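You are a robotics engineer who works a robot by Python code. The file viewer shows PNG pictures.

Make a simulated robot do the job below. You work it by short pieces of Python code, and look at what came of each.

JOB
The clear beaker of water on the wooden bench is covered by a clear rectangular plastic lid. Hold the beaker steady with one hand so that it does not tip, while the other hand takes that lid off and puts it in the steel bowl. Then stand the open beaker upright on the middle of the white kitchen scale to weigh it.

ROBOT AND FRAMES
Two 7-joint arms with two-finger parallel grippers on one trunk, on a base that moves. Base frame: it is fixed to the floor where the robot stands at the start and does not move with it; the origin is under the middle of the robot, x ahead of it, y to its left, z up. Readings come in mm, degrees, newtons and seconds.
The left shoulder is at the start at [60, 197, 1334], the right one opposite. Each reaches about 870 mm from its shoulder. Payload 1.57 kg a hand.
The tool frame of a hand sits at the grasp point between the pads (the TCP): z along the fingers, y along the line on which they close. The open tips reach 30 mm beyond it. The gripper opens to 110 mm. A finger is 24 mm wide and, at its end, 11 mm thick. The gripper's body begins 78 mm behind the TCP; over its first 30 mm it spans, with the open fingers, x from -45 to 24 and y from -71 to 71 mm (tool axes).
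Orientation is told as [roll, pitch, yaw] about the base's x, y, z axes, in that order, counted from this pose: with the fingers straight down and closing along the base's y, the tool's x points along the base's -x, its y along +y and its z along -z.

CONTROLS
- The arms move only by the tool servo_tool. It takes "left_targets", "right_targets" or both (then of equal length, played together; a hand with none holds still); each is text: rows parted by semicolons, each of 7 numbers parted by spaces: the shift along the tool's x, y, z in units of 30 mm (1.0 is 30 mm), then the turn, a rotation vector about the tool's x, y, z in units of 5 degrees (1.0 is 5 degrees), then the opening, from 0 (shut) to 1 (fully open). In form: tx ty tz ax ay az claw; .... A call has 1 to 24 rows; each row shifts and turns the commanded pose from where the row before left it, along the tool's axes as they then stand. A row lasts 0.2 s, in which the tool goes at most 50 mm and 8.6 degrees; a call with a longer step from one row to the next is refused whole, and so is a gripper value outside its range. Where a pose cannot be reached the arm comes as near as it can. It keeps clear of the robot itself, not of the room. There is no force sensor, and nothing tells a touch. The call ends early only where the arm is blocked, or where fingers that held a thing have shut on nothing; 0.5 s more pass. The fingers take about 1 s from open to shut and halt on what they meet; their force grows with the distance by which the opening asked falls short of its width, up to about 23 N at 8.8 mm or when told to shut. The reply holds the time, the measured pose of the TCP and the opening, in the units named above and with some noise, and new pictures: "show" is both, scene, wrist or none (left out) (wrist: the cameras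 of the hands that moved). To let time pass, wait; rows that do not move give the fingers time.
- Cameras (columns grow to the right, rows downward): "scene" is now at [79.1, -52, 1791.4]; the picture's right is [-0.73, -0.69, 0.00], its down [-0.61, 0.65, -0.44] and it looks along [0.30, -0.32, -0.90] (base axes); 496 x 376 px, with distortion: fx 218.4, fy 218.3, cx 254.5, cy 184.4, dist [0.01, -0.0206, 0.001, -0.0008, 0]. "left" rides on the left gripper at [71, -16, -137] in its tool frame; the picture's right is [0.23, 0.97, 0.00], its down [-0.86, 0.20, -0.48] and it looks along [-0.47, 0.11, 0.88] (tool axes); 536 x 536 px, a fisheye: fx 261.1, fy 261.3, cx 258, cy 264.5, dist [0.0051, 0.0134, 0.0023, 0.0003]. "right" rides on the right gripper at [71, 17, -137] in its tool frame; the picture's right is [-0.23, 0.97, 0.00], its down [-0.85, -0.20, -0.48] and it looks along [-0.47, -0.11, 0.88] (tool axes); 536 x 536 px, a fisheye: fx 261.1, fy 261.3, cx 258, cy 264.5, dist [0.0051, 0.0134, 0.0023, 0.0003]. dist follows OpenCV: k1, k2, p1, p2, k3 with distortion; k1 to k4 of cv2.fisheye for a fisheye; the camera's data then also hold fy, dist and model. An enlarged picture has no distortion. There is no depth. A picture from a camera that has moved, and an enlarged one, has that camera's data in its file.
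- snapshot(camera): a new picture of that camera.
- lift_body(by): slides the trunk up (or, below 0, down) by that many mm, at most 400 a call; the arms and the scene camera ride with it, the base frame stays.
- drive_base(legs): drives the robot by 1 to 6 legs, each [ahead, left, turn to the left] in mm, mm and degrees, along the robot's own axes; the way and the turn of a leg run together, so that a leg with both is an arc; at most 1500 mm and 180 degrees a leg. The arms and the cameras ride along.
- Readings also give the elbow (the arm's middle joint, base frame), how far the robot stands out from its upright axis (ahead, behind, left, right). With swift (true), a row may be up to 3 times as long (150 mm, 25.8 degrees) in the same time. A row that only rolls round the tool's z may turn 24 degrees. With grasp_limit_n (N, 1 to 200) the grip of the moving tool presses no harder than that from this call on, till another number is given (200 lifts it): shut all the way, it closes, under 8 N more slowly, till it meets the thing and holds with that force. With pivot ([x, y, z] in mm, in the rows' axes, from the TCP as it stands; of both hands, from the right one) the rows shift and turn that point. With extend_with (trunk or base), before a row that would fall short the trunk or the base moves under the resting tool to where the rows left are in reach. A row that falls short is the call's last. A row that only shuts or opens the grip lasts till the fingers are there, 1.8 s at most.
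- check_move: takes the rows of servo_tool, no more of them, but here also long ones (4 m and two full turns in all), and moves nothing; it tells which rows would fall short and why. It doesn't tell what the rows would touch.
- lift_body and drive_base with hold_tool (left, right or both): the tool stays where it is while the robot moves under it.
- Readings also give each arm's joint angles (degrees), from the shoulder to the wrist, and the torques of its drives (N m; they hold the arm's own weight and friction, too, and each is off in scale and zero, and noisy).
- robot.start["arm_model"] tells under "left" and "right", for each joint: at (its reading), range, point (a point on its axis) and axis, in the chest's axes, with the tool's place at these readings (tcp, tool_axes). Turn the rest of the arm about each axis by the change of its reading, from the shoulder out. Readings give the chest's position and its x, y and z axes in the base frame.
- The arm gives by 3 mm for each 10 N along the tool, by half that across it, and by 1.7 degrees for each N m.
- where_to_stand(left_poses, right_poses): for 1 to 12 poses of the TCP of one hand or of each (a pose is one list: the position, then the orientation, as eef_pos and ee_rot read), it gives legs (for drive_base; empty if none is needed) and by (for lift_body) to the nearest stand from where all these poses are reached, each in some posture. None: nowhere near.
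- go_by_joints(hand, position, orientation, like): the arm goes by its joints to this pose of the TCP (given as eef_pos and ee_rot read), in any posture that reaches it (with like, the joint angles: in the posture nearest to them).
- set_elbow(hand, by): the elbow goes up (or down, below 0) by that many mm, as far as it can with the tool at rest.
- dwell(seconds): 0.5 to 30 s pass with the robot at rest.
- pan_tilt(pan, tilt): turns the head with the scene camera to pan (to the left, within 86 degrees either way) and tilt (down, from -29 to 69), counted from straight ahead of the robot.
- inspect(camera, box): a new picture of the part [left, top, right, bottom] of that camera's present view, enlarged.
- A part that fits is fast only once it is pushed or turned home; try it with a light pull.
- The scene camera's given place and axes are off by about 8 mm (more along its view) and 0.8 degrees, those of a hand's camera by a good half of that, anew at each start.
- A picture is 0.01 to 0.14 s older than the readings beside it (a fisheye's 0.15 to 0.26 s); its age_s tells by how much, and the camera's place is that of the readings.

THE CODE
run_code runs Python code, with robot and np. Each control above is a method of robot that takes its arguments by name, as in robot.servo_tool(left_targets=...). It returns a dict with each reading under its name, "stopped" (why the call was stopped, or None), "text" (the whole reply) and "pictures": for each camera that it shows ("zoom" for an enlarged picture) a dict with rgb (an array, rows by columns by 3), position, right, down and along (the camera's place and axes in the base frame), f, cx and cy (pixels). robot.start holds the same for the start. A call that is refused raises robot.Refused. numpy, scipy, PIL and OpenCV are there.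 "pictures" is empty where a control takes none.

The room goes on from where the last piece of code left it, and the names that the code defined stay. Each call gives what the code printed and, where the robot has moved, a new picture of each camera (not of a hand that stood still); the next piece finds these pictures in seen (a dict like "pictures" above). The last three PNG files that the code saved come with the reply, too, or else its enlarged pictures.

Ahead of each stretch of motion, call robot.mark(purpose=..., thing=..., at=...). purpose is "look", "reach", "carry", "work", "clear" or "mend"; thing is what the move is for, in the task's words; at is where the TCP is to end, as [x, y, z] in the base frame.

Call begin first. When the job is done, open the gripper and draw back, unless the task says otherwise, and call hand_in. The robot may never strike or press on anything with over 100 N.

Request:
begin()

```text
The code runs in /workdir/runs/start0.
clock: 0.0
left_eef_pos: [445.2, -76.1, 1260.4]
left_ee_rot: [0.1, 0.0, 0.0]
left_gripper_width: 110.4
left_joint angles: [-35.3, 26.5, -0.1, 87.1, 0.0, 66.4, 35.2]
left_joint torques: [0.16, -13.47, 0.08, -6.69, 0.01, 0.13, 0.01]
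left_elbow: [198.6, 98.1, 1597.2]
right_eef_pos: [302.6, -424.8, 1209.3]
right_ee_rot: [0.1, 0.2, 0.0]
right_gripper_width: 110.1
right_joint angles: [31.1, 7.9, -12.8, 125.0, 2.4, 47.3, -45.4]
right_joint torques: [-0.58, -8.01, -0.26, -3.97, -0.05, 0.01, -0.09]
right_elbow: [123.6, -241.9, 1639.1]
trunk travel left (down, up): [-829.0, 161.0]
robot x, y, heading: [-2.1, 0.9, -0.0]
stands out: [496.0, 290.0, 289.0, 495.0]
chest position: [1.7, -1.3, 1332.9]
chest axes: [[1.0, 0.0, -0.0017], [0.0, 1.0, 0.0017], [0.0017, -0.0017, 1.0]]
head pan, tilt: [-46.7, 63.5]
at 0 s; pictures: scene, right, left
```

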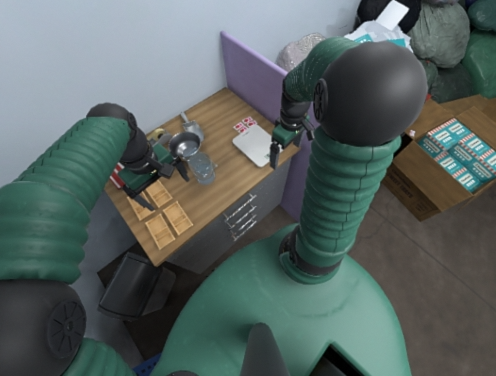

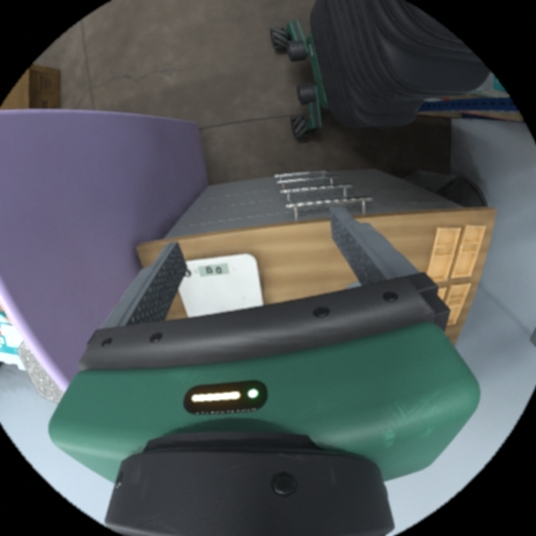

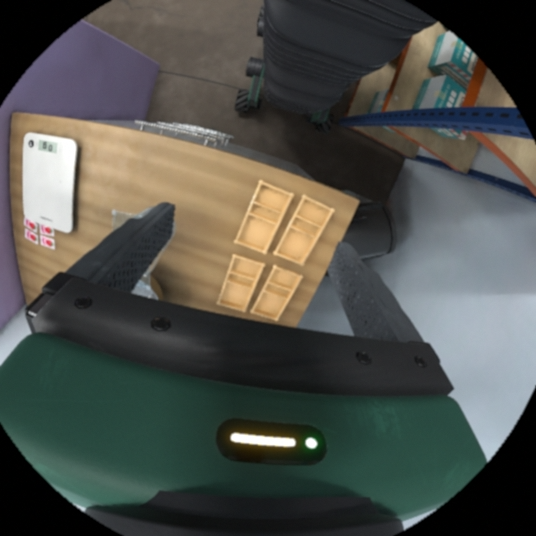

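```python
s=robot.start
print(s.keys())
for k,v in s['pictures'].items():
    print(k,{a:b for a,b in v.items() if a!='rgb'})
print(s['arm_model'])
z=robot.inspect(camera='scene',box=[140,95,290,210])
z2=robot.inspect(camera='scene',box=[165,125,230,190])
print({a:b for a,b in z['pictures']['zoom'].items() if a!='rgb'})
```

```text
dict_keys(['stopped', 'text', 'clock', 'left_eef_pos', 'left_ee_rot', 'left_gripper_width', 'left_joint angles', 'left_joint torques', 'left_elbow', 'right_eef_pos', 'right_ee_rot', 'right_gripper_width', 'right_joint angles', 'right_joint torques', 'right_elbow', 'trunk travel left (down, up)', 'robot x, y, heading', 'stands out', 'chest position', 'chest axes', 'head pan, tilt', 'pictures', 'arm_model'])
scene {'position': array([  79.1,  -52. , 1791.4]), 'right': array([-7.281e-01, -6.854e-01,  1.000e-04]), 'down': array([-0.614 ,  0.6523, -0.4444]), 'along': array([ 0.3046, -0.3236, -0.8958]), 'f': 218.4, 'cx': 254.5, 'cy': 184.4, 'fy': 218.3, 'dist': array([ 0.01  , -0.0206,  0.001 , -0.0008,  0.    ]), 'model': 'radial', 'age_s': 0.039}
right {'position': array([ 229.9, -407. , 1345.1]), 'right': array([2.288e-01, 9.735e-01, 4.000e-04]), 'down': array([ 0.855 , -0.2011,  0.4782]), 'along': array([ 0.4655, -0.1091, -0.8783]), 'f': 261.1, 'cx': 258.0, 'cy': 264.5, 'fy': 261.3, 'dist': array([0.0051, 0.0134, 0.0023, 0.0003]), 'model': 'fisheye', 'age_s': 0.223}
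left {'position': array([ 372.1,  -91.4, 1397.2]), 'right': array([-0.2279,  0.9737,  0.0016]), 'down': array([0.8555, 0.1994, 0.4778]), 'along': array([ 0.4648,  0.1102, -0.8785]), 'f': 261.1, 'cx': 258.0, 'cy': 264.5, 'fy': 261.3, 'dist': array([0.0051, 0.0134, 0.0023, 0.0003]), 'model': 'fisheye', 'age_s': 0.251}
{'left': {'at': [-35.3, 26.49, -0.07, 87.06, 0.04, 66.39, 35.22], 'range': [[-129.0, 129.0], [-18.0, 155.0], [-147.0, 147.0], [2.0, 147.0], [-164.0, 164.0], [-115.0, 115.0], [-172.0, 172.0]], 'point': [[58.0, 199.2, -99.3], [57.8, 199.4, 0.7], [91.6, 175.5, 84.2], [196.4, 101.5, 263.3], [282.1, 40.9, 256.5], [439.8, -70.5, 172.9], [439.9, -70.7, 102.9]], 'axis': [[-0.0017, 0.0017, 1.0], [0.5779, 0.8161, -0.0004], [-0.3625, 0.2563, -0.8961], [0.577, 0.8167, 0.0001], [-0.7495, 0.5295, 0.3974], [0.5768, 0.8169, -0.0006], [-0.0024, 0.0024, 1.0]], 'slides': [False, False, False, False, False, False, False], 'tcp': [440.4, -71.1, -70.1], 'tool_axes': [[-1.0, 0.0001, -0.0024], [0.0001, 1.0, -0.0024], [0.0024, -0.0024, -1.0]]}, 'right': {'at': [31.09, 7.86, -12.83, 125.02, 2.37, 47.29, -45.41], 'range': [[-129.0, 129.0], [-18.0, 155.0], [-147.0, 147.0], [2.0, 147.0], [-164.0, 164.0], [-115.0, 115.0], [-172.0, 172.0]], 'point': [[58.0, -195.1, -98.6], [57.8, -195.0, 1.4], [68.6, -201.4, 93.7], [119.0, -240.9, 304.5], [188.1, -308.9, 263.8], [296.9, -419.3, 121.6], [297.1, -419.4, 51.6]], 'axis': [[0.0017, -0.0017, -1.0], [0.5163, 0.8564, -0.0006], [0.1155, -0.069, 0.9909], [0.6919, 0.7213, -0.0304], [0.5174, -0.5248, -0.6759], [0.7122, 0.702, 0.0001], [0.0023, -0.0022, -1.0]], 'slides': [False, False, False, False, False, False, False], 'tcp': [297.5, -419.8, -121.4], 'tool_axes': [[-1.0, 0.0001, -0.0023], [0.0001, 1.0, -0.0022], [0.0023, -0.0022, -1.0]]}}
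{'position': array([  79.1,  -52. , 1791.4]), 'right': array([-7.281e-01, -6.854e-01,  1.000e-04]), 'down': array([-0.614 ,  0.6523, -0.4444]), 'along': array([ 0.3046, -0.3236, -0.8958]), 'f': 712.4, 'cx': 376.4, 'cy': 291.8, 'age_s': 0.039}
at 0 s; pictures: 002_zoom.png, 003_zoom.png
```

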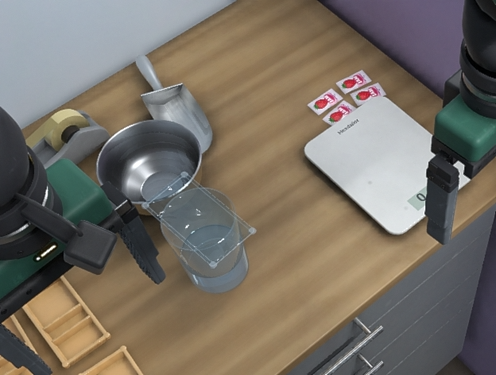

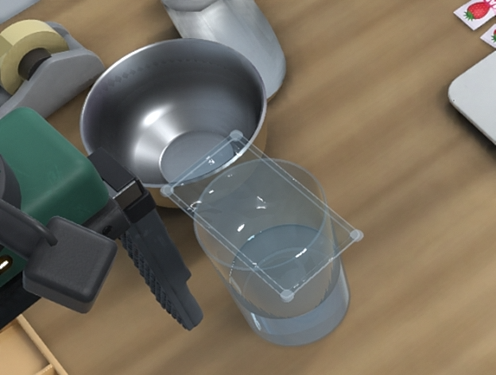

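```python
import cv2
from PIL import Image
from scipy.spatial.transform import Rotation as Rot
def ray(p,u,v):
    fx=p['f']; fy=p.get('fy',fx)
    if 'model' in p:
        K=np.array([[fx,0,p['cx']],[0,fy,p['cy']],[0,0,1.]])
        pt=np.array([[[u,v]]],float)
        if p['model']=='fisheye':
            x,y=cv2.fisheye.undistortPoints(pt,K,np.array(p['dist'],float))[0,0]
        else:
            x,y=cv2.undistortPoints(pt,K,np.array(p['dist'],float))[0,0]
    else:
        x=(u-p['cx'])/fx; y=(v-p['cy'])/fy
    d=x*np.array(p['right'])+y*np.array(p['down'])+np.array(p['along'])
    return np.array(p['position'],float), d/np.linalg.norm(d)
def onz(p,u,v,z):
    o,d=ray(p,u,v); return o+d*(z-o[2])/d[2]
def proj(p,P):
    P=np.atleast_2d(np.array(P,float))-np.array(p['position'])
    c=np.stack([P@p['right'],P@p['down'],P@p['along']],1)
    fx=p['f']; fy=p.get('fy',fx)
    K=np.array([[fx,0,p['cx']],[0,fy,p['cy']],[0,0,1.]])
    if p.get('model')=='fisheye':
        r=np.hypot(c[:,0],c[:,1]); th=np.arctan2(r,c[:,2]); k=p['dist']
        td=th*(1+k[0]*th**2+k[1]*th**4+k[2]*th**6+k[3]*th**8)
        return np.stack([p['cx']+fx*td*c[:,0]/r,p['cy']+fy*td*c[:,1]/r],1)
    d=np.array(p['dist'],float) if 'model' in p else np.zeros(5)
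    return cv2.projectPoints(c,np.zeros(3),np.zeros(3),K,d)[0][:,0]
def tri(obs):
    A=np.zeros((3,3));b=np.zeros(3);rs=[]
    for p,u,v in obs:
        o,d=ray(p,u,v);M=np.eye(3)-np.outer(d,d);A+=M;b+=M@o;rs.append((o,M))
    X=np.linalg.solve(A,b)
    return X,[float(np.linalg.norm(M@(X-o)).round(1)) for o,M in rs]
def insp(cam,box):
    return robot.inspect(camera=cam,box=box)['pictures']['zoom']
def save(p,name,s=2):
    im=Image.fromarray(p['rgb']); im.resize((im.width*s,im.height*s),Image.LANCZOS).save(name)
S1=z['pictures']['zoom'];S2=z2['pictures']['zoom']
L1=insp('left',[0,110,180,290])
L2=insp('left',[200,160,360,320])
R1=insp('right',[150,200,290,340])
```

```text
at 0 s; pictures: 004_zoom.png, 005_zoom.png, 006_zoom.png
```

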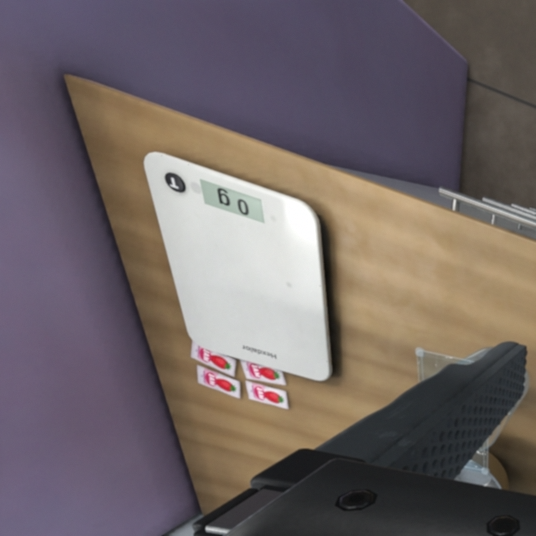

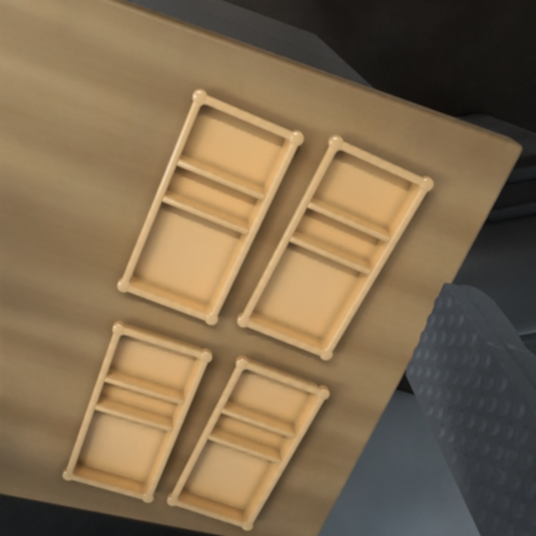

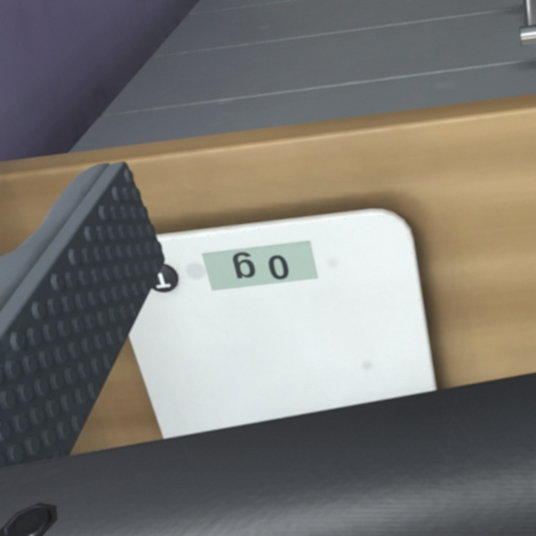

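```python
np.set_printoptions(precision=1,suppress=True)
print('spot',tri([(L1,289.5,284.5),(R1,367,365),(S1,371,182)]))
print('spot LR',tri([(L1,289.5,284.5),(R1,367,365)]))
print('disp',tri([(L1,264,223),(R1,318,279),(S1,407,201)]))
print('disp',tri([(L1,201,180),(R1,202.5,253)]))
print('T',tri([(L1,175,183),(R1,164,278)]))
S3=insp('scene',[225,115,295,185])
S4=insp('scene',[125,175,205,270])
L3=insp('left',[95,190,205,320])
```

```text
spot (array([ 520.7, -503.4,  912.3]), [3.9, 7.2, 11.0])
spot LR (array([ 525.6, -505.5,  914.3]), [1.7, 1.7])
disp (array([ 457.8, -514.5,  914.3]), [3.5, 7.6, 11.1])
disp (array([ 433.5, -571.5,  917.2]), [1.4, 1.4])
T (array([ 442. , -595.6,  920.6]), [1.1, 1.1])
at 0 s; pictures: 007_zoom.png, 008_zoom.png, 009_zoom.png
```

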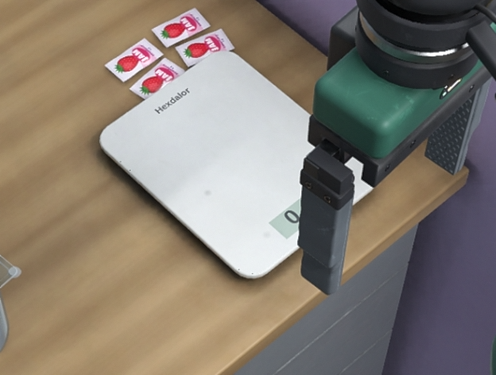

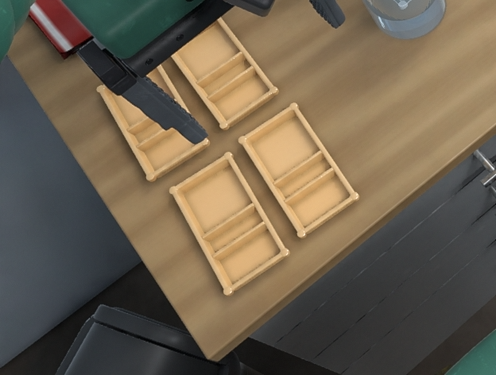

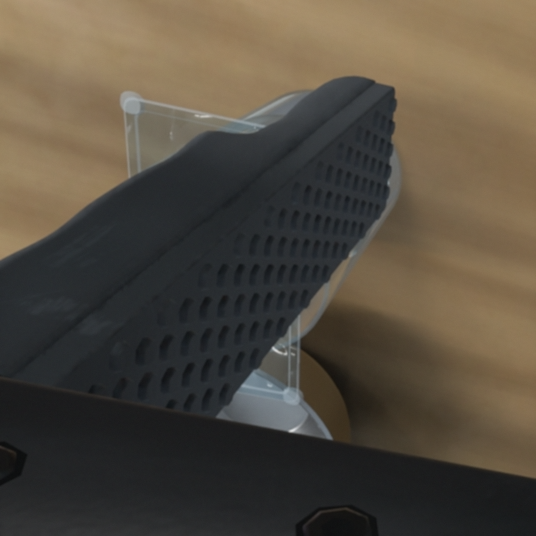

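```python
print('lid near -y',tri([(S2,357,235),(L3,130,101)]))
print('lid far +y',tri([(S2,167,190),(L3,292,396)]))
pairs={'t1':((355,196),(199,96)),'t2':((301,234),(297,137)),'t3':((286,252),(335,143)),'t4':((228,291),(428,184)),
't5':((294,106),(123,286)),'t6':((242,140),(212,319)),'t7':((228,156),(242,322)),'t8':((173,190),(327,355)),
't9':((274,90),(117,328)),'t10':((224,125),(207,355)),'t11':((150,177),(325,393)),'corner':((213,361),(522,147))}
for k,(a,b) in pairs.items(): print(k,tri([(S4,*a),(L2,*b)]))
print('corner2',tri([(S3,468,171),(L1,65,74),(s['pictures']['right'],136,245)]))
print('jam',tri([(S3,105,64),(L1,289,409)]),tri([(S3,152,29),(L1,241,398)]),tri([(S3,196,8),(L1,197,382)]))
```

```text
lid near -y (array([ 519.3, -289.1, 1025.9]), [8.2, 8.2])
lid far +y (array([ 586.2, -196.9, 1110. ]), [7.5, 7.5])
t1 (array([473.6, -60.2, 825.1]), [0.3, 0.3])
t2 (array([482.5,  11. , 831.8]), [2.8, 2.8])
t3 (array([478.2,  35.8, 836.3]), [4.7, 4.7])
t4 (array([485.1, 102.5, 853.8]), [6.7, 6.7])
t5 (array([681.4, -83.9, 701.9]), [1.2, 1.2])
t6 (array([658.4,  -6.3, 772.1]), [6.3, 6.3])
t7 (array([649.1,  17.6, 783.1]), [7.2, 7.2])
t8 (array([632.2,  80.2, 840.8]), [9.4, 9.4])
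t9 (array([759.6, -80.8, 636. ]), [2.1, 2.1])
t10 (array([687.2,  -3.4, 782. ]), [7.4, 7.4])
t11 (array([660.1,  87.3, 849.6]), [10.1, 10.1])
corner (array([446.2, 159.4, 840.3]), [9.5, 9.5])
corner2 (array([ 365.8, -695.5,  891.2]), [6.9, 4.1, 3.1])
jam (array([ 693.7, -538.2,  913.4]), [7.7, 7.7]) (array([ 693.2, -602.6,  910.5]), [7.3, 7.3]) (array([ 678.5, -650.1,  914. ]), [7.5, 7.5])
at 0 s; pictures: none, as the robot has not moved
```

```python
from scipy.optimize import least_squares
for p in (S1,S2,S3,S4): p['cam']='scene'
for p in (L1,L2,L3): p['cam']='left'
R1['cam']='right'
S0,R0,L0=[dict(s['pictures'][k],cam=k) for k in('scene','right','left')]
for zz in (890,900):
    print(zz,'beaker base', [onz(S2,*q,zz) for q in [(300,346),(350,300),(255,327),(335,331)]])
    print('bench', onz(S4,213,361,zz),onz(S3,468,171,zz),onz(S0,226,87,zz), onz(L2,522,147,zz), onz(L1,65,74,zz), onz(R0,136,245,zz), onz(R0,495,208,zz))
for zz in (1010,1030,1050):
    c=[onz(S2,*q,zz) for q in [(236,135),(167,190),(287,296),(357,235)]]
    print(zz,c,[np.linalg.norm(c[i]-c[i-1]).round(1) for i in range(4)], onz(L3,130,101,zz),onz(L3,292,396,zz))
S5=insp('scene',[182,143,220,188]);S5['cam']='scene'
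R2=insp('right',[330,190,510,370]);R2['cam']='right'
save(S5,'a.png',2);save(R2,'b.png',2);save(S2,'c.png',2)
```

```text
890 beaker base [array([ 544.2, -224.7,  890. ]), array([ 546.1, -280. ,  890. ]), array([ 583.4, -211.1,  890. ]), array([ 533.9, -252.8,  890. ])]
bench [419.7 142.  890. ] [ 359.3 -692.3  890. ] [ 949.3 -730.9  890. ] [445.9 144.  890. ] [ 368.7 -701.6  890. ] [ 369.4 -696.8  890. ] [451.2 123.7 890. ]
900 beaker base [array([ 539. , -222.7,  900. ]), array([ 540.9, -277.5,  900. ]), array([ 577.8, -209.4,  900. ]), array([ 528.9, -250.5,  900. ])]
bench [415.9 139.8 900. ] [ 356.2 -685.2  900. ] [ 939.6 -723.4  900. ] [444.4 139.4 900. ] [ 368.7 -689.6  900. ] [ 366.4 -690.5  900. ] [446.4 112.  900. ]
1010 [array([ 651.4, -285.8, 1010. ]), array([ 650.3, -219.2, 1010. ]), array([ 518.6, -221.4, 1010. ]), array([ 519.9, -289. , 1010. ])] [np.float64(131.5), np.float64(66.6), np.float64(131.7), np.float64(67.6)] [ 533.7 -303.7 1010. ] [ 673.  -233.1 1010. ]
1030 [array([ 636.7, -279.8, 1030. ]), array([ 635.7, -215. , 1030. ]), array([ 507.4, -217. , 1030. ]), array([ 508.6, -282.9, 1030. ])] [np.float64(128.1), np.float64(64.9), np.float64(128.3), np.float64(65.9)] [ 525.4 -292.8 1030. ] [ 657.5 -225.8 1030. ]
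1050 [array([ 622.1, -273.9, 1050. ]), array([ 621.1, -210.7, 1050. ]), array([ 496.1, -212.7, 1050. ]), array([ 497.3, -276.9, 1050. ])] [np.float64(124.8), np.float64(63.2), np.float64(125.0), np.float64(64.2)] [ 517.  -281.8 1050. ] [ 641.9 -218.5 1050. ]
at 0 s; pictures: a.png, b.png, c.png
```

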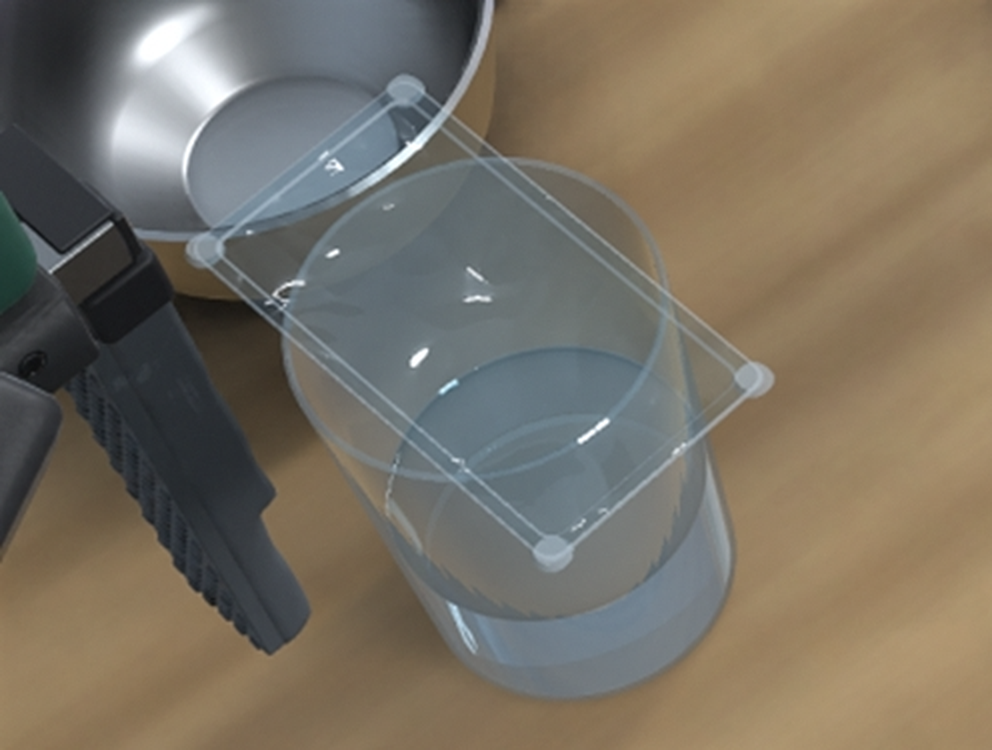

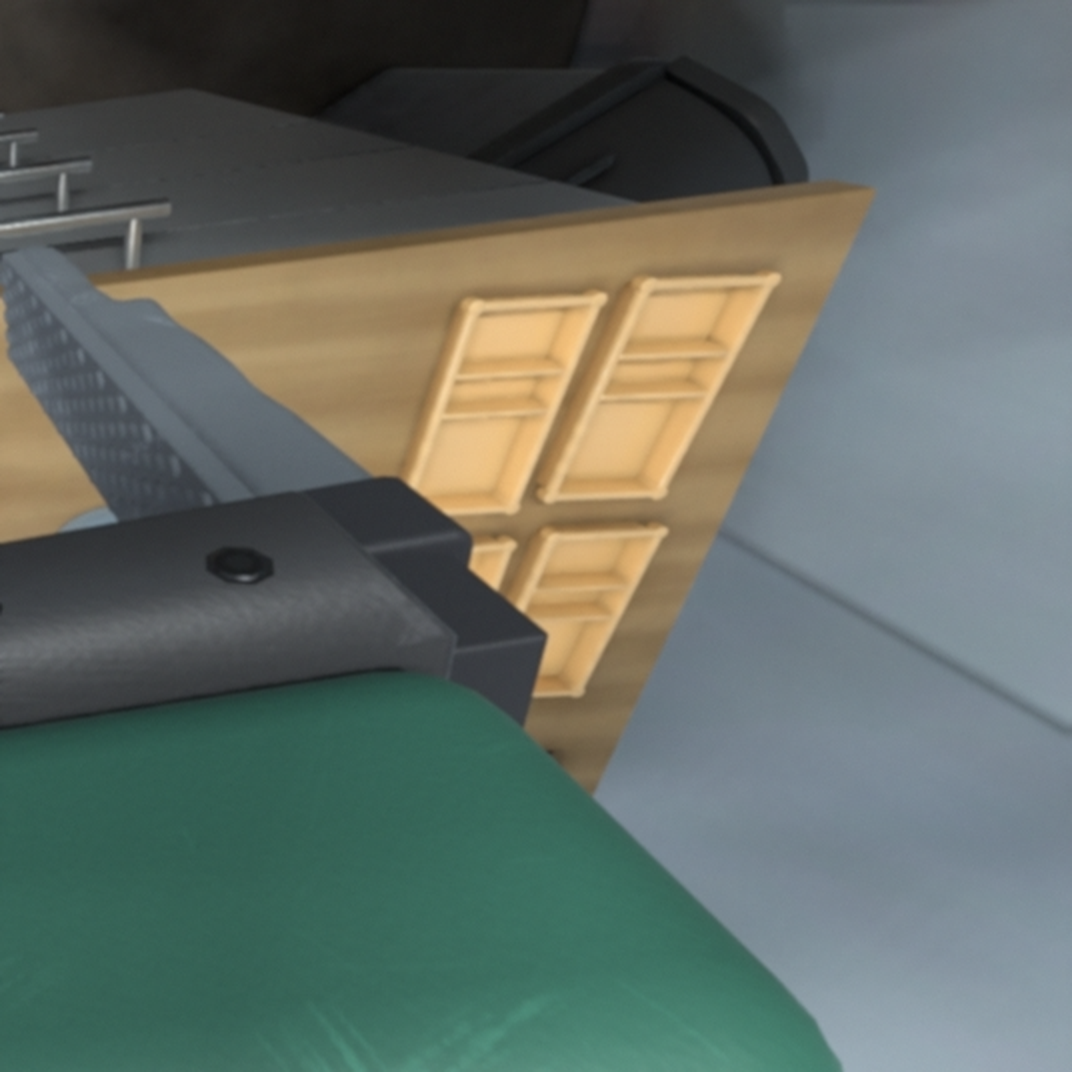

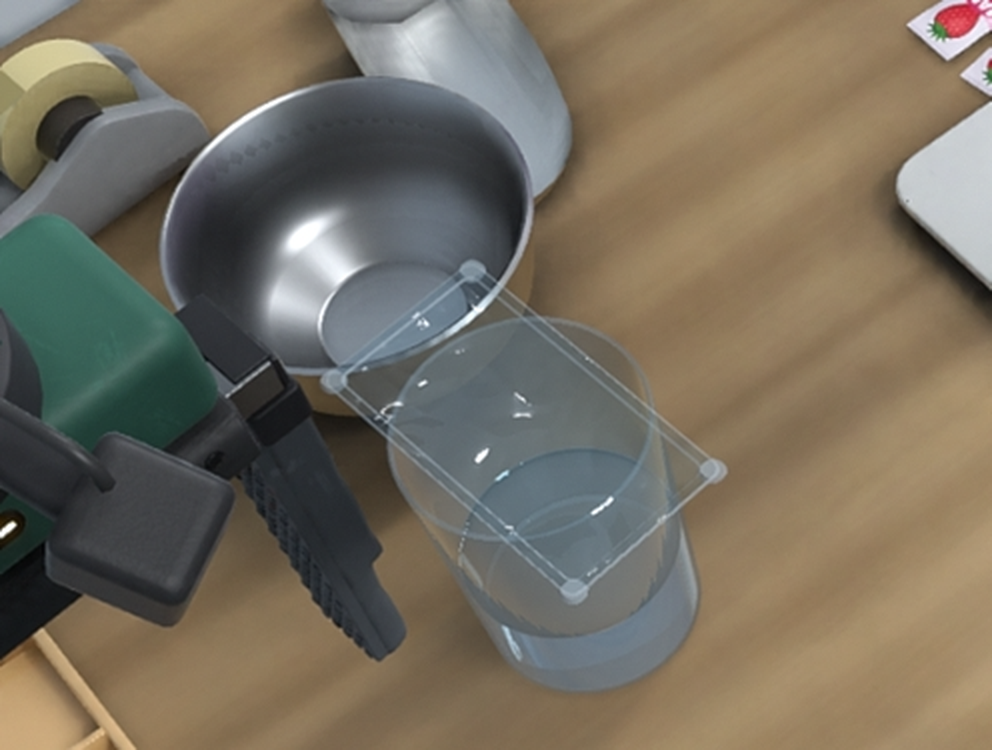

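```python
OBS={}
def add(n,p,u,v): OBS.setdefault(n,[]).append((p,u,v))
for k,(a,b) in pairs.items(): add(k,S4,*a); add(k,L2,*b)
for k,q in {'t1':(469,304),'t2':(600,298),'t3':(640,283),'t4':(775,278),'t6':(514,508),'t7':(546,494),'t8':(661,493),'t10':(547,532),'t11':(662,528),'corner':(875,190)}.items(): add(k,R2,q[0]/2-.25,q[1]/2-.25)
add('spot',L1,289.5,284.5);add('spot',R1,367,365);add('spot',S3,207.5,193)
add('d1',L1,264,223);add('d1',R1,318,279);add('d1',S3,268.5,222)
add('d2',L1,201,180);add('d2',R1,202.5,253)
add('d3',L1,261,199);add('d3',R1,310.5,240.5);add('d3',S3,286,239.5)
add('d4',L1,204,203);add('d4',R1,211.5,291)
add('c2',S3,468,171);add('c2',L1,65,74);add('c2',R0,136,245)
add('j1',S3,105,64);add('j1',L1,289,409);add('j2',S3,152,29);add('j2',L1,241,398);add('j3',S3,196,8);add('j3',L1,197,382)
add('lidNR',S5,377,189);add('lidNR',L3,130,101);add('lidFL',S5,103,124);add('lidFL',L3,292,396)
add('lidNL',S5,276,277);add('lidFR',S5,202.5,45.5)
def corr(p,E):
    e=E[p['cam']]
    Rm=np.stack([p['right'],p['down'],p['along']],1)
    q=dict(p); q['position']=np.array(p['position'])+Rm@e[:3]
    R2_=Rm@Rot.from_rotvec(np.radians(e[3:])).as_matrix()
    q['right'],q['down'],q['along']=R2_.T
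    return q
groups=[['t%d'%i for i in range(1,12)],['corner','c2','j1','j2','j3'],['spot','d1','d2','d3','d4'],['lidNR','lidFL','lidNL','lidFR']]
def BA():
    names=list(OBS)
    x0=np.concatenate([np.zeros(18)]+[onz(*OBS[n][0],1020 if n.startswith('lid') else 905) for n in names])
    def un(x): return {'scene':x[:6],'left':x[6:12],'right':x[12:18]},dict(zip(names,x[18:].reshape(-1,3)))
    def res(x):
        E,P=un(x);r=[]
        r+=list(E['scene']/[5,5,8,.5,.5,.5]);r+=list(E['left']/[3,3,4,.3,.3,.3]);r+=list(E['right']/[3,3,4,.3,.3,.3])
        C={}
        for n in names:
            for p,u,v in OBS[n]:
                if id(p) not in C: C[id(p)]=corr(p,E)
                sg=max(1.0,p['f']/600)*(2 if n in('corner','c2') else 1)
                r+=list((proj(C[id(p)],P[n])[0]-[u,v])/sg)
        for g in groups:
            zs=np.array([P[n][2] for n in g]); r+=list((zs-zs.mean())/(2 if 'c2' in g else .7))
        return np.array(r)
    o=least_squares(res,x0); E,P=un(o.x); print('cost',o.cost,len(o.fun))
    return E,P
E,P=BA()
with np.printoptions(precision=2): print(E)
for k in P: print(k,P[k])
```

```text
cost 124.30164217367792 167
{'scene': array([-2.25, -4.4 ,  4.24,  0.48, -0.3 ,  0.83]), 'left': array([ 0.55, -1.17,  7.82,  0.17, -0.09, -0.22]), 'right': array([-0.72, -0.22, -8.82,  0.6 ,  0.12, -0.15])}
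t1 [459.3 -66.2 906.5]
t2 [469.2  -2.1 907.3]
t3 [467.1  19.9 906.5]
t4 [478.   84.7 907.4]
t5 [588.3 -85.5 907.2]
t6 [598.8 -22.9 907.1]
t7 [595.7  -3.  906.4]
t8 [607.3  60.8 907. ]
t9 [619.7 -83.3 907.2]
t10 [622.1 -14.2 910. ]
t11 [636.5  68.9 906.8]
corner [446.  139.5 889.2]
spot [ 527.3 -506.2  906.4]
d1 [ 464.  -518.9  906.8]
d2 [ 435.  -575.9  906.3]
d3 [ 439.7 -516.2  906.8]
d4 [ 458.2 -579.2  906.6]
c2 [ 370.8 -698.5  887.8]
j1 [ 718.7 -560.2  888.2]
j2 [ 716.  -624.6  888.1]
j3 [ 702.5 -677.   888.9]
lidNR [ 527.4 -292.2 1023.8]
lidFL [ 658.6 -224.9 1023.8]
lidNL [ 527.6 -225.6 1023.8]
lidFR [ 658.7 -290.8 1023.8]
at 0 s; pictures: none, as the robot has not moved
```

```python
OBS['t10'][2]=(R2,254.7,270.5)
E,P=BA()
with np.printoptions(precision=2): print(E)
for k in P: print(k,P[k])
def circ(p,pts,z,sc=1):
    q=corr(p,E); X=np.array([onz(q,u/sc-(sc-1)/2/sc,v/sc-(sc-1)/2/sc,z)[:2] for u,v in pts])
    A=np.c_[2*X,np.ones(len(X))]; c=np.linalg.lstsq(A,(X**2).sum(1),rcond=None)[0]
    r=np.sqrt(c[2]+c[0]**2+c[1]**2); return c[:2],round(r,1),round(float(np.std(np.linalg.norm(X-c[:2],axis=1))),2)
rim=[(284,340),(300,400),(350,455),(440,480),(520,468),(600,425),(655,360),(668,290),(640,215),(580,172),(500,158),(420,172),(350,212),(305,270)]
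for zz in (1015,1020): print('rim',zz,circ(S5,rim,zz,2))
base=[(460,655),(500,687),(565,700),(640,684),(700,642),(730,595),(736,560)]
print('base',circ(S5,base,889,2))
bowl=[(161,250),(180,180),(240,120),(310,87),(385,76),(460,95),(515,140),(534,200),(515,265),(460,330),(400,360),(340,372),(175,300)]
for zz in (950,960,970,980): print('bowl',zz,circ(S2,bowl,zz,2))
bb=[(320,325),(335,292),(370,268),(410,262),(450,275),(330,355)]
print('bowl bottom',circ(S2,bb,892,2))
zs=P['spot'][2]
print('scale',[onz(corr(L1,E),*q,zs) for q in [(146,170),(187,335),(200,349),(315,380),(331,365),(320,225),(295,198),(160,152)]])
print('scale',[onz(corr(S3,E),*q,zs) for q in [(103,148),(235,272),(262,274),(370,190),(310,108),(240,56),(215,54),(105,130)]])
```

```text
cost 21.43621158923563 167
{'scene': array([-1.95, -4.31,  1.44,  0.55, -0.35,  0.89]), 'left': array([-0.4 ,  0.23,  6.3 ,  0.06, -0.07, -0.13]), 'right': array([-0.26, -1.87, -6.87,  0.19,  0.18, -0.28])}
t1 [461.9 -65.6 903.1]
t2 [471.9  -0.9 903.8]
t3 [469.8  21.4 903. ]
t4 [480.9  86.7 903.8]
t5 [592.6 -85.8 903.5]
t6 [602.8 -21.6 903.7]
t7 [599.7  -1.6 903.1]
t8 [611.4  62.9 903.6]
t9 [624.4 -83.5 903.5]
t10 [630.5 -18.5 903.5]
t11 [641.   71.1 903.5]
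corner [448.2 140.4 887.8]
spot [ 527.6 -505.   909.9]
d1 [ 464.6 -517.6  910.3]
d2 [ 435.8 -574.   909.8]
d3 [ 440.4 -514.8  910.3]
d4 [ 459.  -577.3  910.2]
c2 [ 371.8 -700.1  887.7]
j1 [ 721.3 -562.6  887.9]
j2 [ 718.4 -627.2  887.8]
j3 [ 704.8 -679.8  888.6]
lidNR [ 527.7 -291.8 1027.4]
lidFL [ 658.7 -224.9 1027.4]
lidNL [ 527.5 -225.2 1027.4]
lidFR [ 658.6 -290.5 1027.4]
rim 1015 (array([ 601.3, -261.2]), np.float64(48.3), 0.44)
rim 1020 (array([ 598. , -259.9]), np.float64(48.0), 0.43)
base (array([ 598.9, -260.1]), np.float64(43.3), 0.23)
bowl 950 (array([ 775.4, -296.4]), np.float64(76.4), 0.48)
bowl 960 (array([ 767.2, -293.6]), np.float64(75.5), 0.47)
bowl 970 (array([ 759. , -290.7]), np.float64(74.6), 0.47)
bowl 980 (array([ 750.8, -287.8]), np.float64(73.7), 0.46)
bowl bottom (array([ 766.3, -292.4]), np.float64(31.5), 0.41)
scale [array([ 440. , -627.9,  909.9]), array([ 623.3, -646.5,  909.9]), array([ 639.6, -636.2,  909.9]), array([ 650.9, -497.5,  909.9]), array([ 623.3, -472.6,  909.9]), array([ 452. , -456.9,  909.9]), array([ 430.7, -478.8,  909.9]), array([ 419.3, -607.4,  909.9])]
scale [array([ 635. , -477.1,  909.9]), array([ 451.4, -459.3,  909.9]), array([ 432.4, -473.8,  909.9]), array([ 419. , -607.6,  909.9]), array([ 521.8, -643.2,  909.9]), array([ 614.8, -646.3,  909.9]), array([ 634.7, -631.8,  909.9]), array([ 648.6, -493.3,  909.9])]
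at 0 s; pictures: none, as the robot has not moved
```

```python
Rc=corr(R0,E);Lc=corr(L0,E);Sc=corr(S0,E)
print('casters',onz(Rc,297,138,20),onz(Rc,273,35,20),onz(Lc,242,112,20),onz(Lc,322,128,20))
print('partition foot',onz(Rc,198,124,0),onz(Lc,159,67,0),onz(Sc,297,222,0),'cabinet foot',onz(Rc,208,185,0),onz(Rc,361,170,0))
print('box',onz(Rc,60,70,0),onz(Rc,60,108,0),onz(Sc,422,220,0))
print('shelf',onz(Lc,338,122,0),onz(Rc,418,106,0))
for q in [(222,32),(285,72)]:
    o,d=ray(Sc,*q); 
    n=np.array([np.sin(np.radians(5.2)),np.cos(np.radians(5.2)),0]); t=(np.array([372,-705,0])-o)@n/(d@n); print('partition top',o+t*d)
G1=insp('scene',[110,135,195,215]);G2=insp('scene',[255,85,335,175])
print(robot.snapshot(camera='scene')['pictures'].keys())
save(G1,'a.png');save(G2,'b.png')
AM=s['arm_model']
R_BASE=np.diag([-1.,1,-1])
def rpy2R(r): return Rot.from_euler('xyz',r,degrees=True).as_matrix()@R_BASE
def R2rpy(R): return Rot.from_matrix(R@R_BASE.T).as_euler('xyz',degrees=True)
def fk(h,q,chest,CA=np.eye(3)):
    m=AM[h];R=np.eye(3);t=np.zeros(3);pts=[]
    for i in range(7):
        p=np.array(m['point'][i]);a=np.array(m['axis'][i]);a=a/np.linalg.norm(a)
        pts.append(R@p+t)
        Ri=Rot.from_rotvec(a*np.radians(q[i]-m['at'][i])).as_matrix()
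        t=t+R@(p-Ri@p);R=R@Ri
    T=R@np.array(m['tcp'])+t;RT=R@np.array(m['tool_axes']).T
    return CA@T+chest,CA@RT,np.array(pts)@CA.T+chest
def ik(h,p,R,chest,q0,CA=np.eye(3),w=.02):
    rg=np.array(AM[h]['range']);q0=np.clip(q0,rg[:,0]+1,rg[:,1]-1)
    def f(q):
        T,RT,_=fk(h,q,chest,CA)
        return np.r_[T-p,np.degrees(Rot.from_matrix(RT@R.T).as_rotvec())*4,w*(q-q0)]
    o=least_squares(f,q0,bounds=(rg[:,0],rg[:,1]))
    return o.x,float(np.linalg.norm(o.fun[:6]))
def aim(head,down,camup):
    h=np.radians(head);d=np.radians(down)
    z=np.array([np.cos(h)*np.cos(d),np.sin(h)*np.cos(d),-np.sin(d)])
    x=np.array([np.cos(h)*np.sin(d),np.sin(h)*np.sin(d),np.cos(d)])*(1 if camup else -1)
    return np.stack([x,np.cross(z,x),z],1)
print(fk('left',s['left_joint angles'],np.array(s['chest position']),np.array(s['chest axes']).T)[0],fk('right',s['right_joint angles'],np.array(s['chest position']),np.array(s['chest axes']).T)[0])
```

```text
casters [ 279.2 -220.8   20. ] [-266.4 -219.6   20. ] [ 279.6 -196.1   20. ] [255.7 214.8  20. ]
partition foot [  92.8 -682.1    0. ] [  98.3 -682.9    0. ] [ 210.  -688.3    0. ] cabinet foot [ 416.4 -717.7    0. ] [500.2  96.1   0. ]
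box [ -545.1 -1387.9     0. ] [ -323.  -1455.5     0. ] [ -557.8 -1413.4     0. ]
shelf [195.4 292.8   0. ] [176.5 498.2   0. ]
partition top [ 947.9 -757.4 1205.3]
partition top [ 540.1 -720.3 1213.8]
dict_keys(['scene'])
[ 442.   -71.8 1261.6] [ 299.1 -420.8 1210.1]
at 0 s; pictures: a.png, b.png
```

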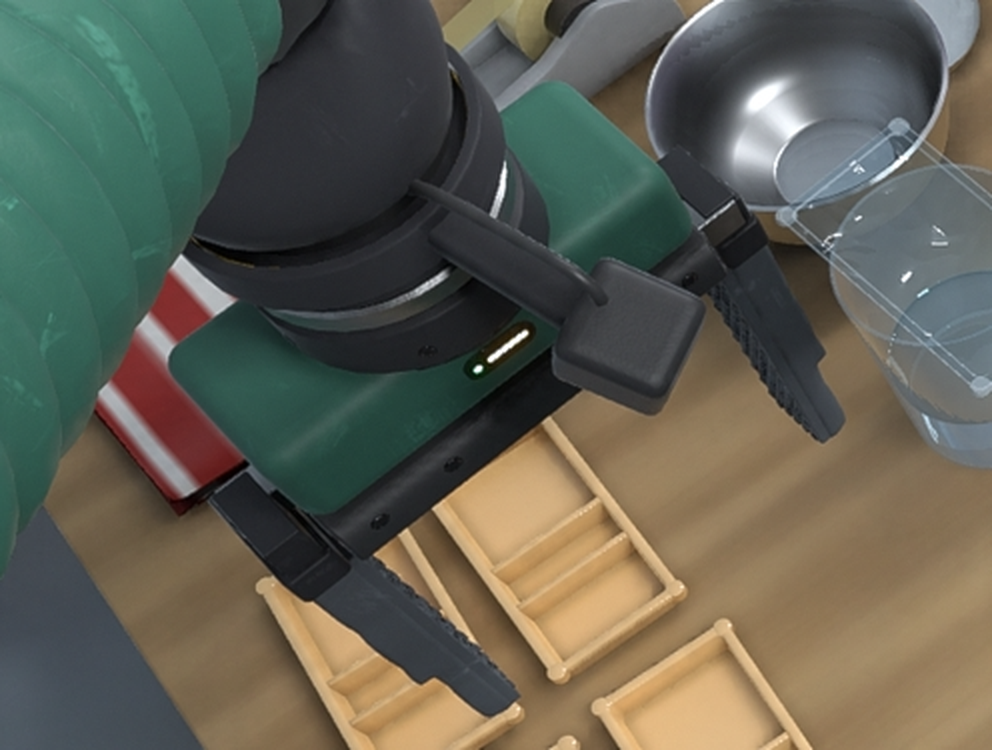

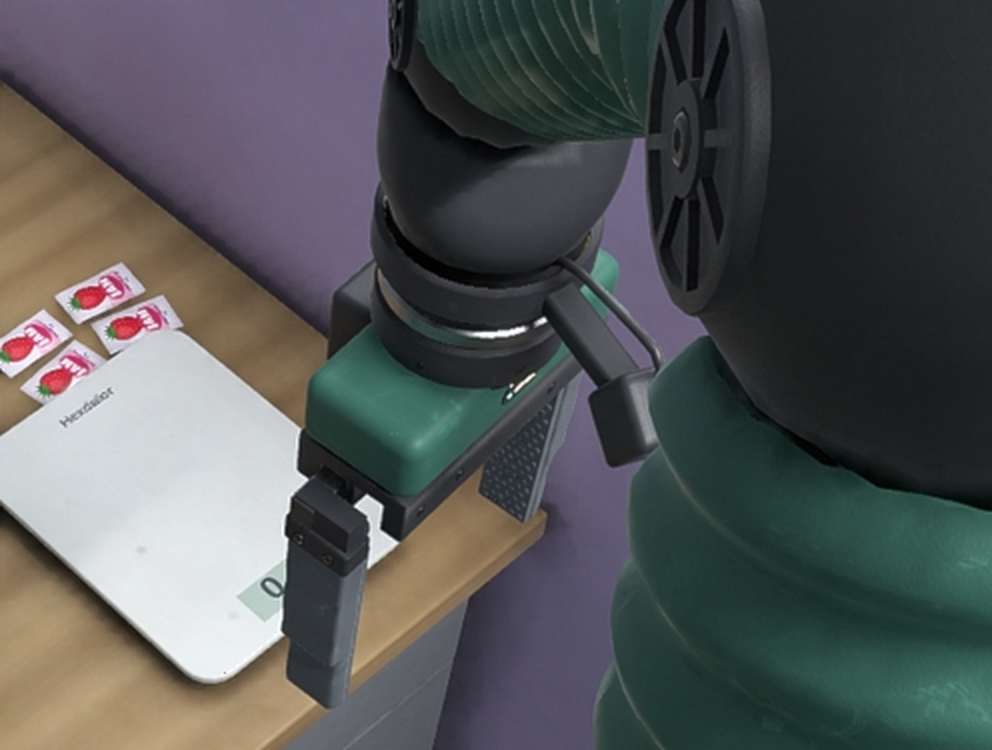

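```python
from scipy.spatial.transform import Slerp
C0=np.array(s['chest position']);CA=np.array(s['chest axes']).T
def path(h,keys,chest,q0,n=8,verbose=True):
    q=np.array(q0,float);p0,R0_,_=fk(h,q,chest,CA);out=[]
    for p1,R1_ in keys:
        sl=Slerp([0,1],Rot.from_matrix([R0_,R1_]));emax=0
        for t in np.linspace(0,1,n+1)[1:]:
            q,e=ik(h,p0+(np.array(p1)-p0)*t,sl(t).as_matrix(),chest,q,CA);emax=max(emax,e)
        pts=fk(h,q,chest,CA)[2]
        if verbose: print(' ',h,q,'err',round(emax,1),'elbow',pts[3],'wrist',pts[5])
        p0,R0_=np.array(p1,float),R1_;out.append(q)
    return out
qL=s['left_joint angles'];qR=s['right_joint angles']
for sh in ([60,-160,0],[60,-160,-100]):
    ch=C0+sh
    print('A',sh)
    for up in (True,False):
        path('right',[([565,-385,990],aim(75,15,up)),([598,-260,952],aim(75,15,up)),([535,-553,975],aim(5,15,up))],ch,qR)
    path('left',[([528,-258,1040],aim(0,25,False)),([702,-264,1000],aim(-25,70,False))],ch,qL)
    print('B',sh)
    for up in (True,False):
        path('left',[([565,-135,990],aim(-75,15,up)),([598,-260,952],aim(-75,15,up)),([535,-553,975],aim(-70,15,up))],ch,qL)
    path('right',[([528,-258,1040],aim(0,35,False)),([695,-290,1000],aim(0,80,False))],ch,qR)
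```

```text
A [60, -160, 0]
  right [37.1 85.1  5.1 73.  62.3 79.7 22.6] err 0.0 elbow [ 370.6 -542.3 1325.4] wrist [ 504.2 -611.7 1052.9]
  right [26.5 90.9 12.6 72.7 69.9 67.4 20.3] err 0.0 elbow [ 400.4 -487.7 1294.5] wrist [ 537.2 -486.7 1014.9]
  right [ 66.2  82.8  13.5 111.  118.1  68.4 -18.8] err 0.0 elbow [ 253.1 -638.8 1338.5] wrist [ 301.2 -573.4 1037.9]
  right [  50.3   88.5   24.4   73.    41.4   68.9 -148.7] err 0.0 elbow [ 329.8 -586.3 1309.5] wrist [ 504.2 -611.7 1052.9]
  right [  39.4   96.    30.8   72.7   46.9   55.6 -151.5] err 0.0 elbow [ 367.4 -536.1 1271.1] wrist [ 537.2 -486.7 1014.9]
  right [ 123.8  124.5   53.8  111.    35.4   -0.4 -172. ] err 0.0 elbow [   7.3 -574.9 1140.7] wrist [ 301.2 -573.4 1037.9]
  left [-113.3   97.2  -60.4  113.4    4.3   -5.9  102.9] err 0.0 elbow [  27.  -255.1 1277.4] wrist [ 307.8 -258.1 1142.7]
  left [-15.8  75.7  26.2  55.  -41.   36.4  23.8] err 0.0 elbow [ 412.4  -61.2 1379.9] wrist [ 626.6 -228.8 1228.3]
B [60, -160, 0]
  left [23.6 82.  17.6 92.7 79.6 58.5  8.7] err 0.0 elbow [ 410.   153.1 1343.4] wrist [ 504.2   91.7 1052.9]
  left [ 9.5 93.  25.1 76.7 86.8 49.9 10.8] err 0.0 elbow [ 426.3   74.  1285.4] wrist [ 537.2  -33.3 1014.9]
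  left [-24.9 102.4  45.7  56.  125.2  29.4 -14.3] err 0.0 elbow [ 379.2 -110.4 1242.8] wrist [ 454.7 -332.5 1038. ]
  left [ 66.1 126.5  72.5  92.7 -46.9  37.3 -90.8] err 0.0 elbow [ 248.9  246.9 1140.5] wrist [ 504.3   91.8 1052.8]
  left [ 40.5 133.7  82.5  76.6 -47.   29.2 -93.1] err 0.0 elbow [ 310.6  155.  1115.7] wrist [ 537.3  -33.2 1014.7]
  left [-15.2 129.2  97.7  56.  -44.9  -3.6 -81.3] err 0.0 elbow [ 345.5  -59.7 1141.1] wrist [ 454.7 -332.4 1037.8]
  right [-112.8  124.8  -62.3  140.1  164.    55.1  -39.2] err 25.5 elbow [  53.5 -117.5 1143.2] wrist [ 329.  -258.  1179.4]
  right [ -42.6  109.3 -100.    71.1  115.9   83.8  -26.5] err 0.0 elbow [ 360.7 -182.3 1237.2] wrist [ 652.8 -290.  1239.3]
A [60, -160, -100]
  right [35.1 67.6  2.  87.8 65.6 82.6 23.9] err 0.0 elbow [ 366.4 -528.1 1319.2] wrist [ 504.2 -611.7 1052.9]
  right [24.7 72.4  9.4 89.8 75.5 69.6 20.3] err 0.0 elbow [ 400.5 -479.2 1294.5] wrist [ 537.2 -486.7 1014.9]
  right [ 56.5  62.1   5.9 126.1 124.2  75.  -10. ] err 0.0 elbow [ 283.1 -597.  1347.8] wrist [ 301.2 -573.4 1037.9]
  right [  49.5   70.4   21.6   87.8   49.4   71.  -148.5] err 0.0 elbow [ 326.9 -578.6 1306.6] wrist [ 504.2 -611.7 1052.9]
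  right [  39.2   77.1   28.2   89.8   57.5   56.  -153.1] err 0.0 elbow [ 370.3 -538.9 1272.4] wrist [ 537.2 -486.7 1014.9]
  right [ 126.1  120.    63.8  126.1   41.6  -14.3 -170.3] err 0.0 elbow [  -8.8 -585.8 1064.8] wrist [ 301.2 -573.4 1037.9]
  left [-114.9   82.8  -68.9  122.   -23.9   -7.1  116.4] err 0.0 elbow [  19.3 -256.9 1260.2] wrist [ 307.7 -258.1 1142.7]
  left [ -53.2   74.6  -59.9   59.7 -110.3  -55.4  153. ] err 0.0 elbow [ 326.2 -187.2 1299.3] wrist [ 626.6 -228.9 1228.3]
B [60, -160, -100]
  left [ 19.9  63.2  13.6 106.3  85.8  63.2  12.2] err 0.0 elbow [ 397.7  129.8 1343.1] wrist [ 504.2   91.7 1052.9]
  left [ 7.  73.7 20.6 93.4 96.5 53.1 11.2] err 0.0 elbow [ 426.1   63.3 1289.4] wrist [ 537.2  -33.3 1014.9]
  left [-27.2  80.3  32.9  74.4 142.4  34.7 -11.4] err 0.0 elbow [ 387.4 -121.4 1256.9] wrist [ 454.7 -332.5 1038. ]
  left [ 64.9 108.1  71.9 106.3 -33.5  27.8 -85.9] err 0.0 elbow [ 274.  288. 1127.] wrist [ 504.3   91.8 1052.8]
  left [ 42.2 114.1  74.3  93.3 -34.9  17.2 -85. ] err 0.0 elbow [ 349.6  200.8 1098.4] wrist [ 537.3  -33.2 1014.8]
  left [ -9.1 105.4  74.7  74.4 -20.4 -17.1 -75.9] err 0.0 elbow [ 407.3  -42.9 1142.4] wrist [ 454.7 -332.4 1037.8]
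  right [-91.4  68.4 -68.4 147.  164.   43.9 -98.3] err 28.3 elbow [ 145.2  -61.9 1336.1] wrist [ 334.4 -253.4 1179.8]
  right [-40.4  72.2 -65.9  74.2  70.2  64.2 -28. ] err 0.0 elbow [ 369.1 -186.3 1314.9] wrist [ 652.8 -290.  1239.3]
at 0 s; pictures: none, as the robot has not moved
```

```python
def pose(p,R): return list(map(float,p))+list(map(float,R2rpy(R)))
print(robot.where_to_stand(left_poses=[pose([598,-260,952],aim(-60,15,True)),pose([538,-552,975],aim(-60,15,True))],right_poses=[pose([645,-258,1045],aim(0,85,False)),pose([822,-293,995],aim(0,40,False))])['text'])
robot.mark(purpose='reach',thing='clear beaker of water',at=[598,-260,952])
r=robot.drive_base(legs=[[50,-140,0]])
print(r['text'])
```

```text
legs: [[75.0, -150.0, 0.0]]
by: -200.0
clock: 3.1
left_eef_pos: [495.6, -218.6, 1260.7]
left_ee_rot: [0.3, 0.1, 0.0]
left_gripper_width: 110.4
left_joint angles: [-28.1, 26.9, 10.0, 86.9, -5.0, 66.7, 38.9]
left_joint torques: [0.55, -13.86, 0.16, -6.33, 0.1, 0.05, -0.01]
left_elbow: [256.7, -30.0, 1596.3]
right_eef_pos: [353.2, -568.4, 1208.1]
right_ee_rot: [0.3, 0.1, 0.0]
right_gripper_width: 110.1
right_joint angles: [31.2, 8.0, -12.9, 124.9, 2.5, 47.4, -45.6]
right_joint torques: [-1.15, -8.32, 0.26, -3.75, -0.09, -0.05, -0.07]
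right_elbow: [174.1, -388.4, 1636.7]
trunk travel left (down, up): [-830.0, 160.0]
robot x, y, heading: [49.4, -143.7, 0.2]
stands out: [496.0, 322.0, 309.0, 499.0]
chest position: [53.5, -145.8, 1334.9]
chest axes: [[1.0, 0.0016, -0.0018], [-0.0016, 1.0, 0.0042], [0.0019, -0.0042, 1.0]]
head pan, tilt: [-46.7, 63.5]
at 3 s; pictures: scene, right, left
```

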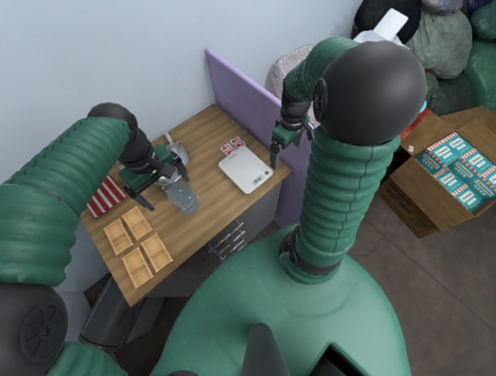

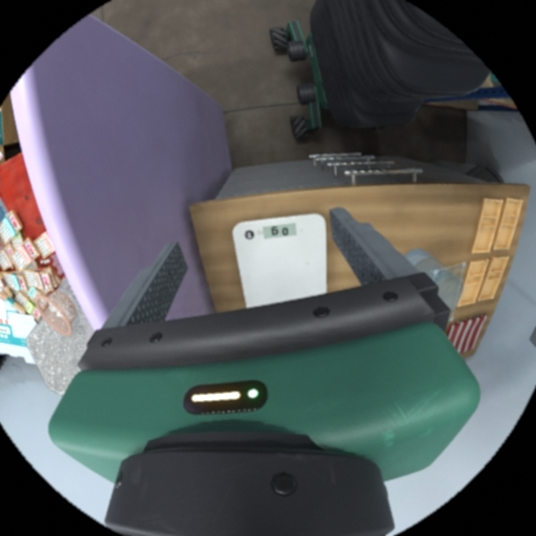

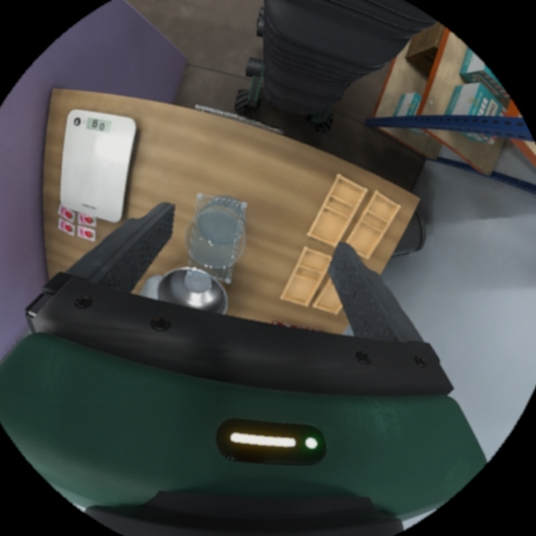

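```python
def insp(cam,box):
    p=robot.inspect(camera=cam,box=box)['pictures']['zoom'];p['cam']=cam;return p
L4=insp('left',[140,185,275,320]);R3=insp('right',[395,235,480,320]);S6=insp('scene',[150,165,215,220])
save(L4,'a.png');save(R3,'b.png');save(S6,'c.png')
```

```text
at 3 s; pictures: a.png, b.png, c.png
```

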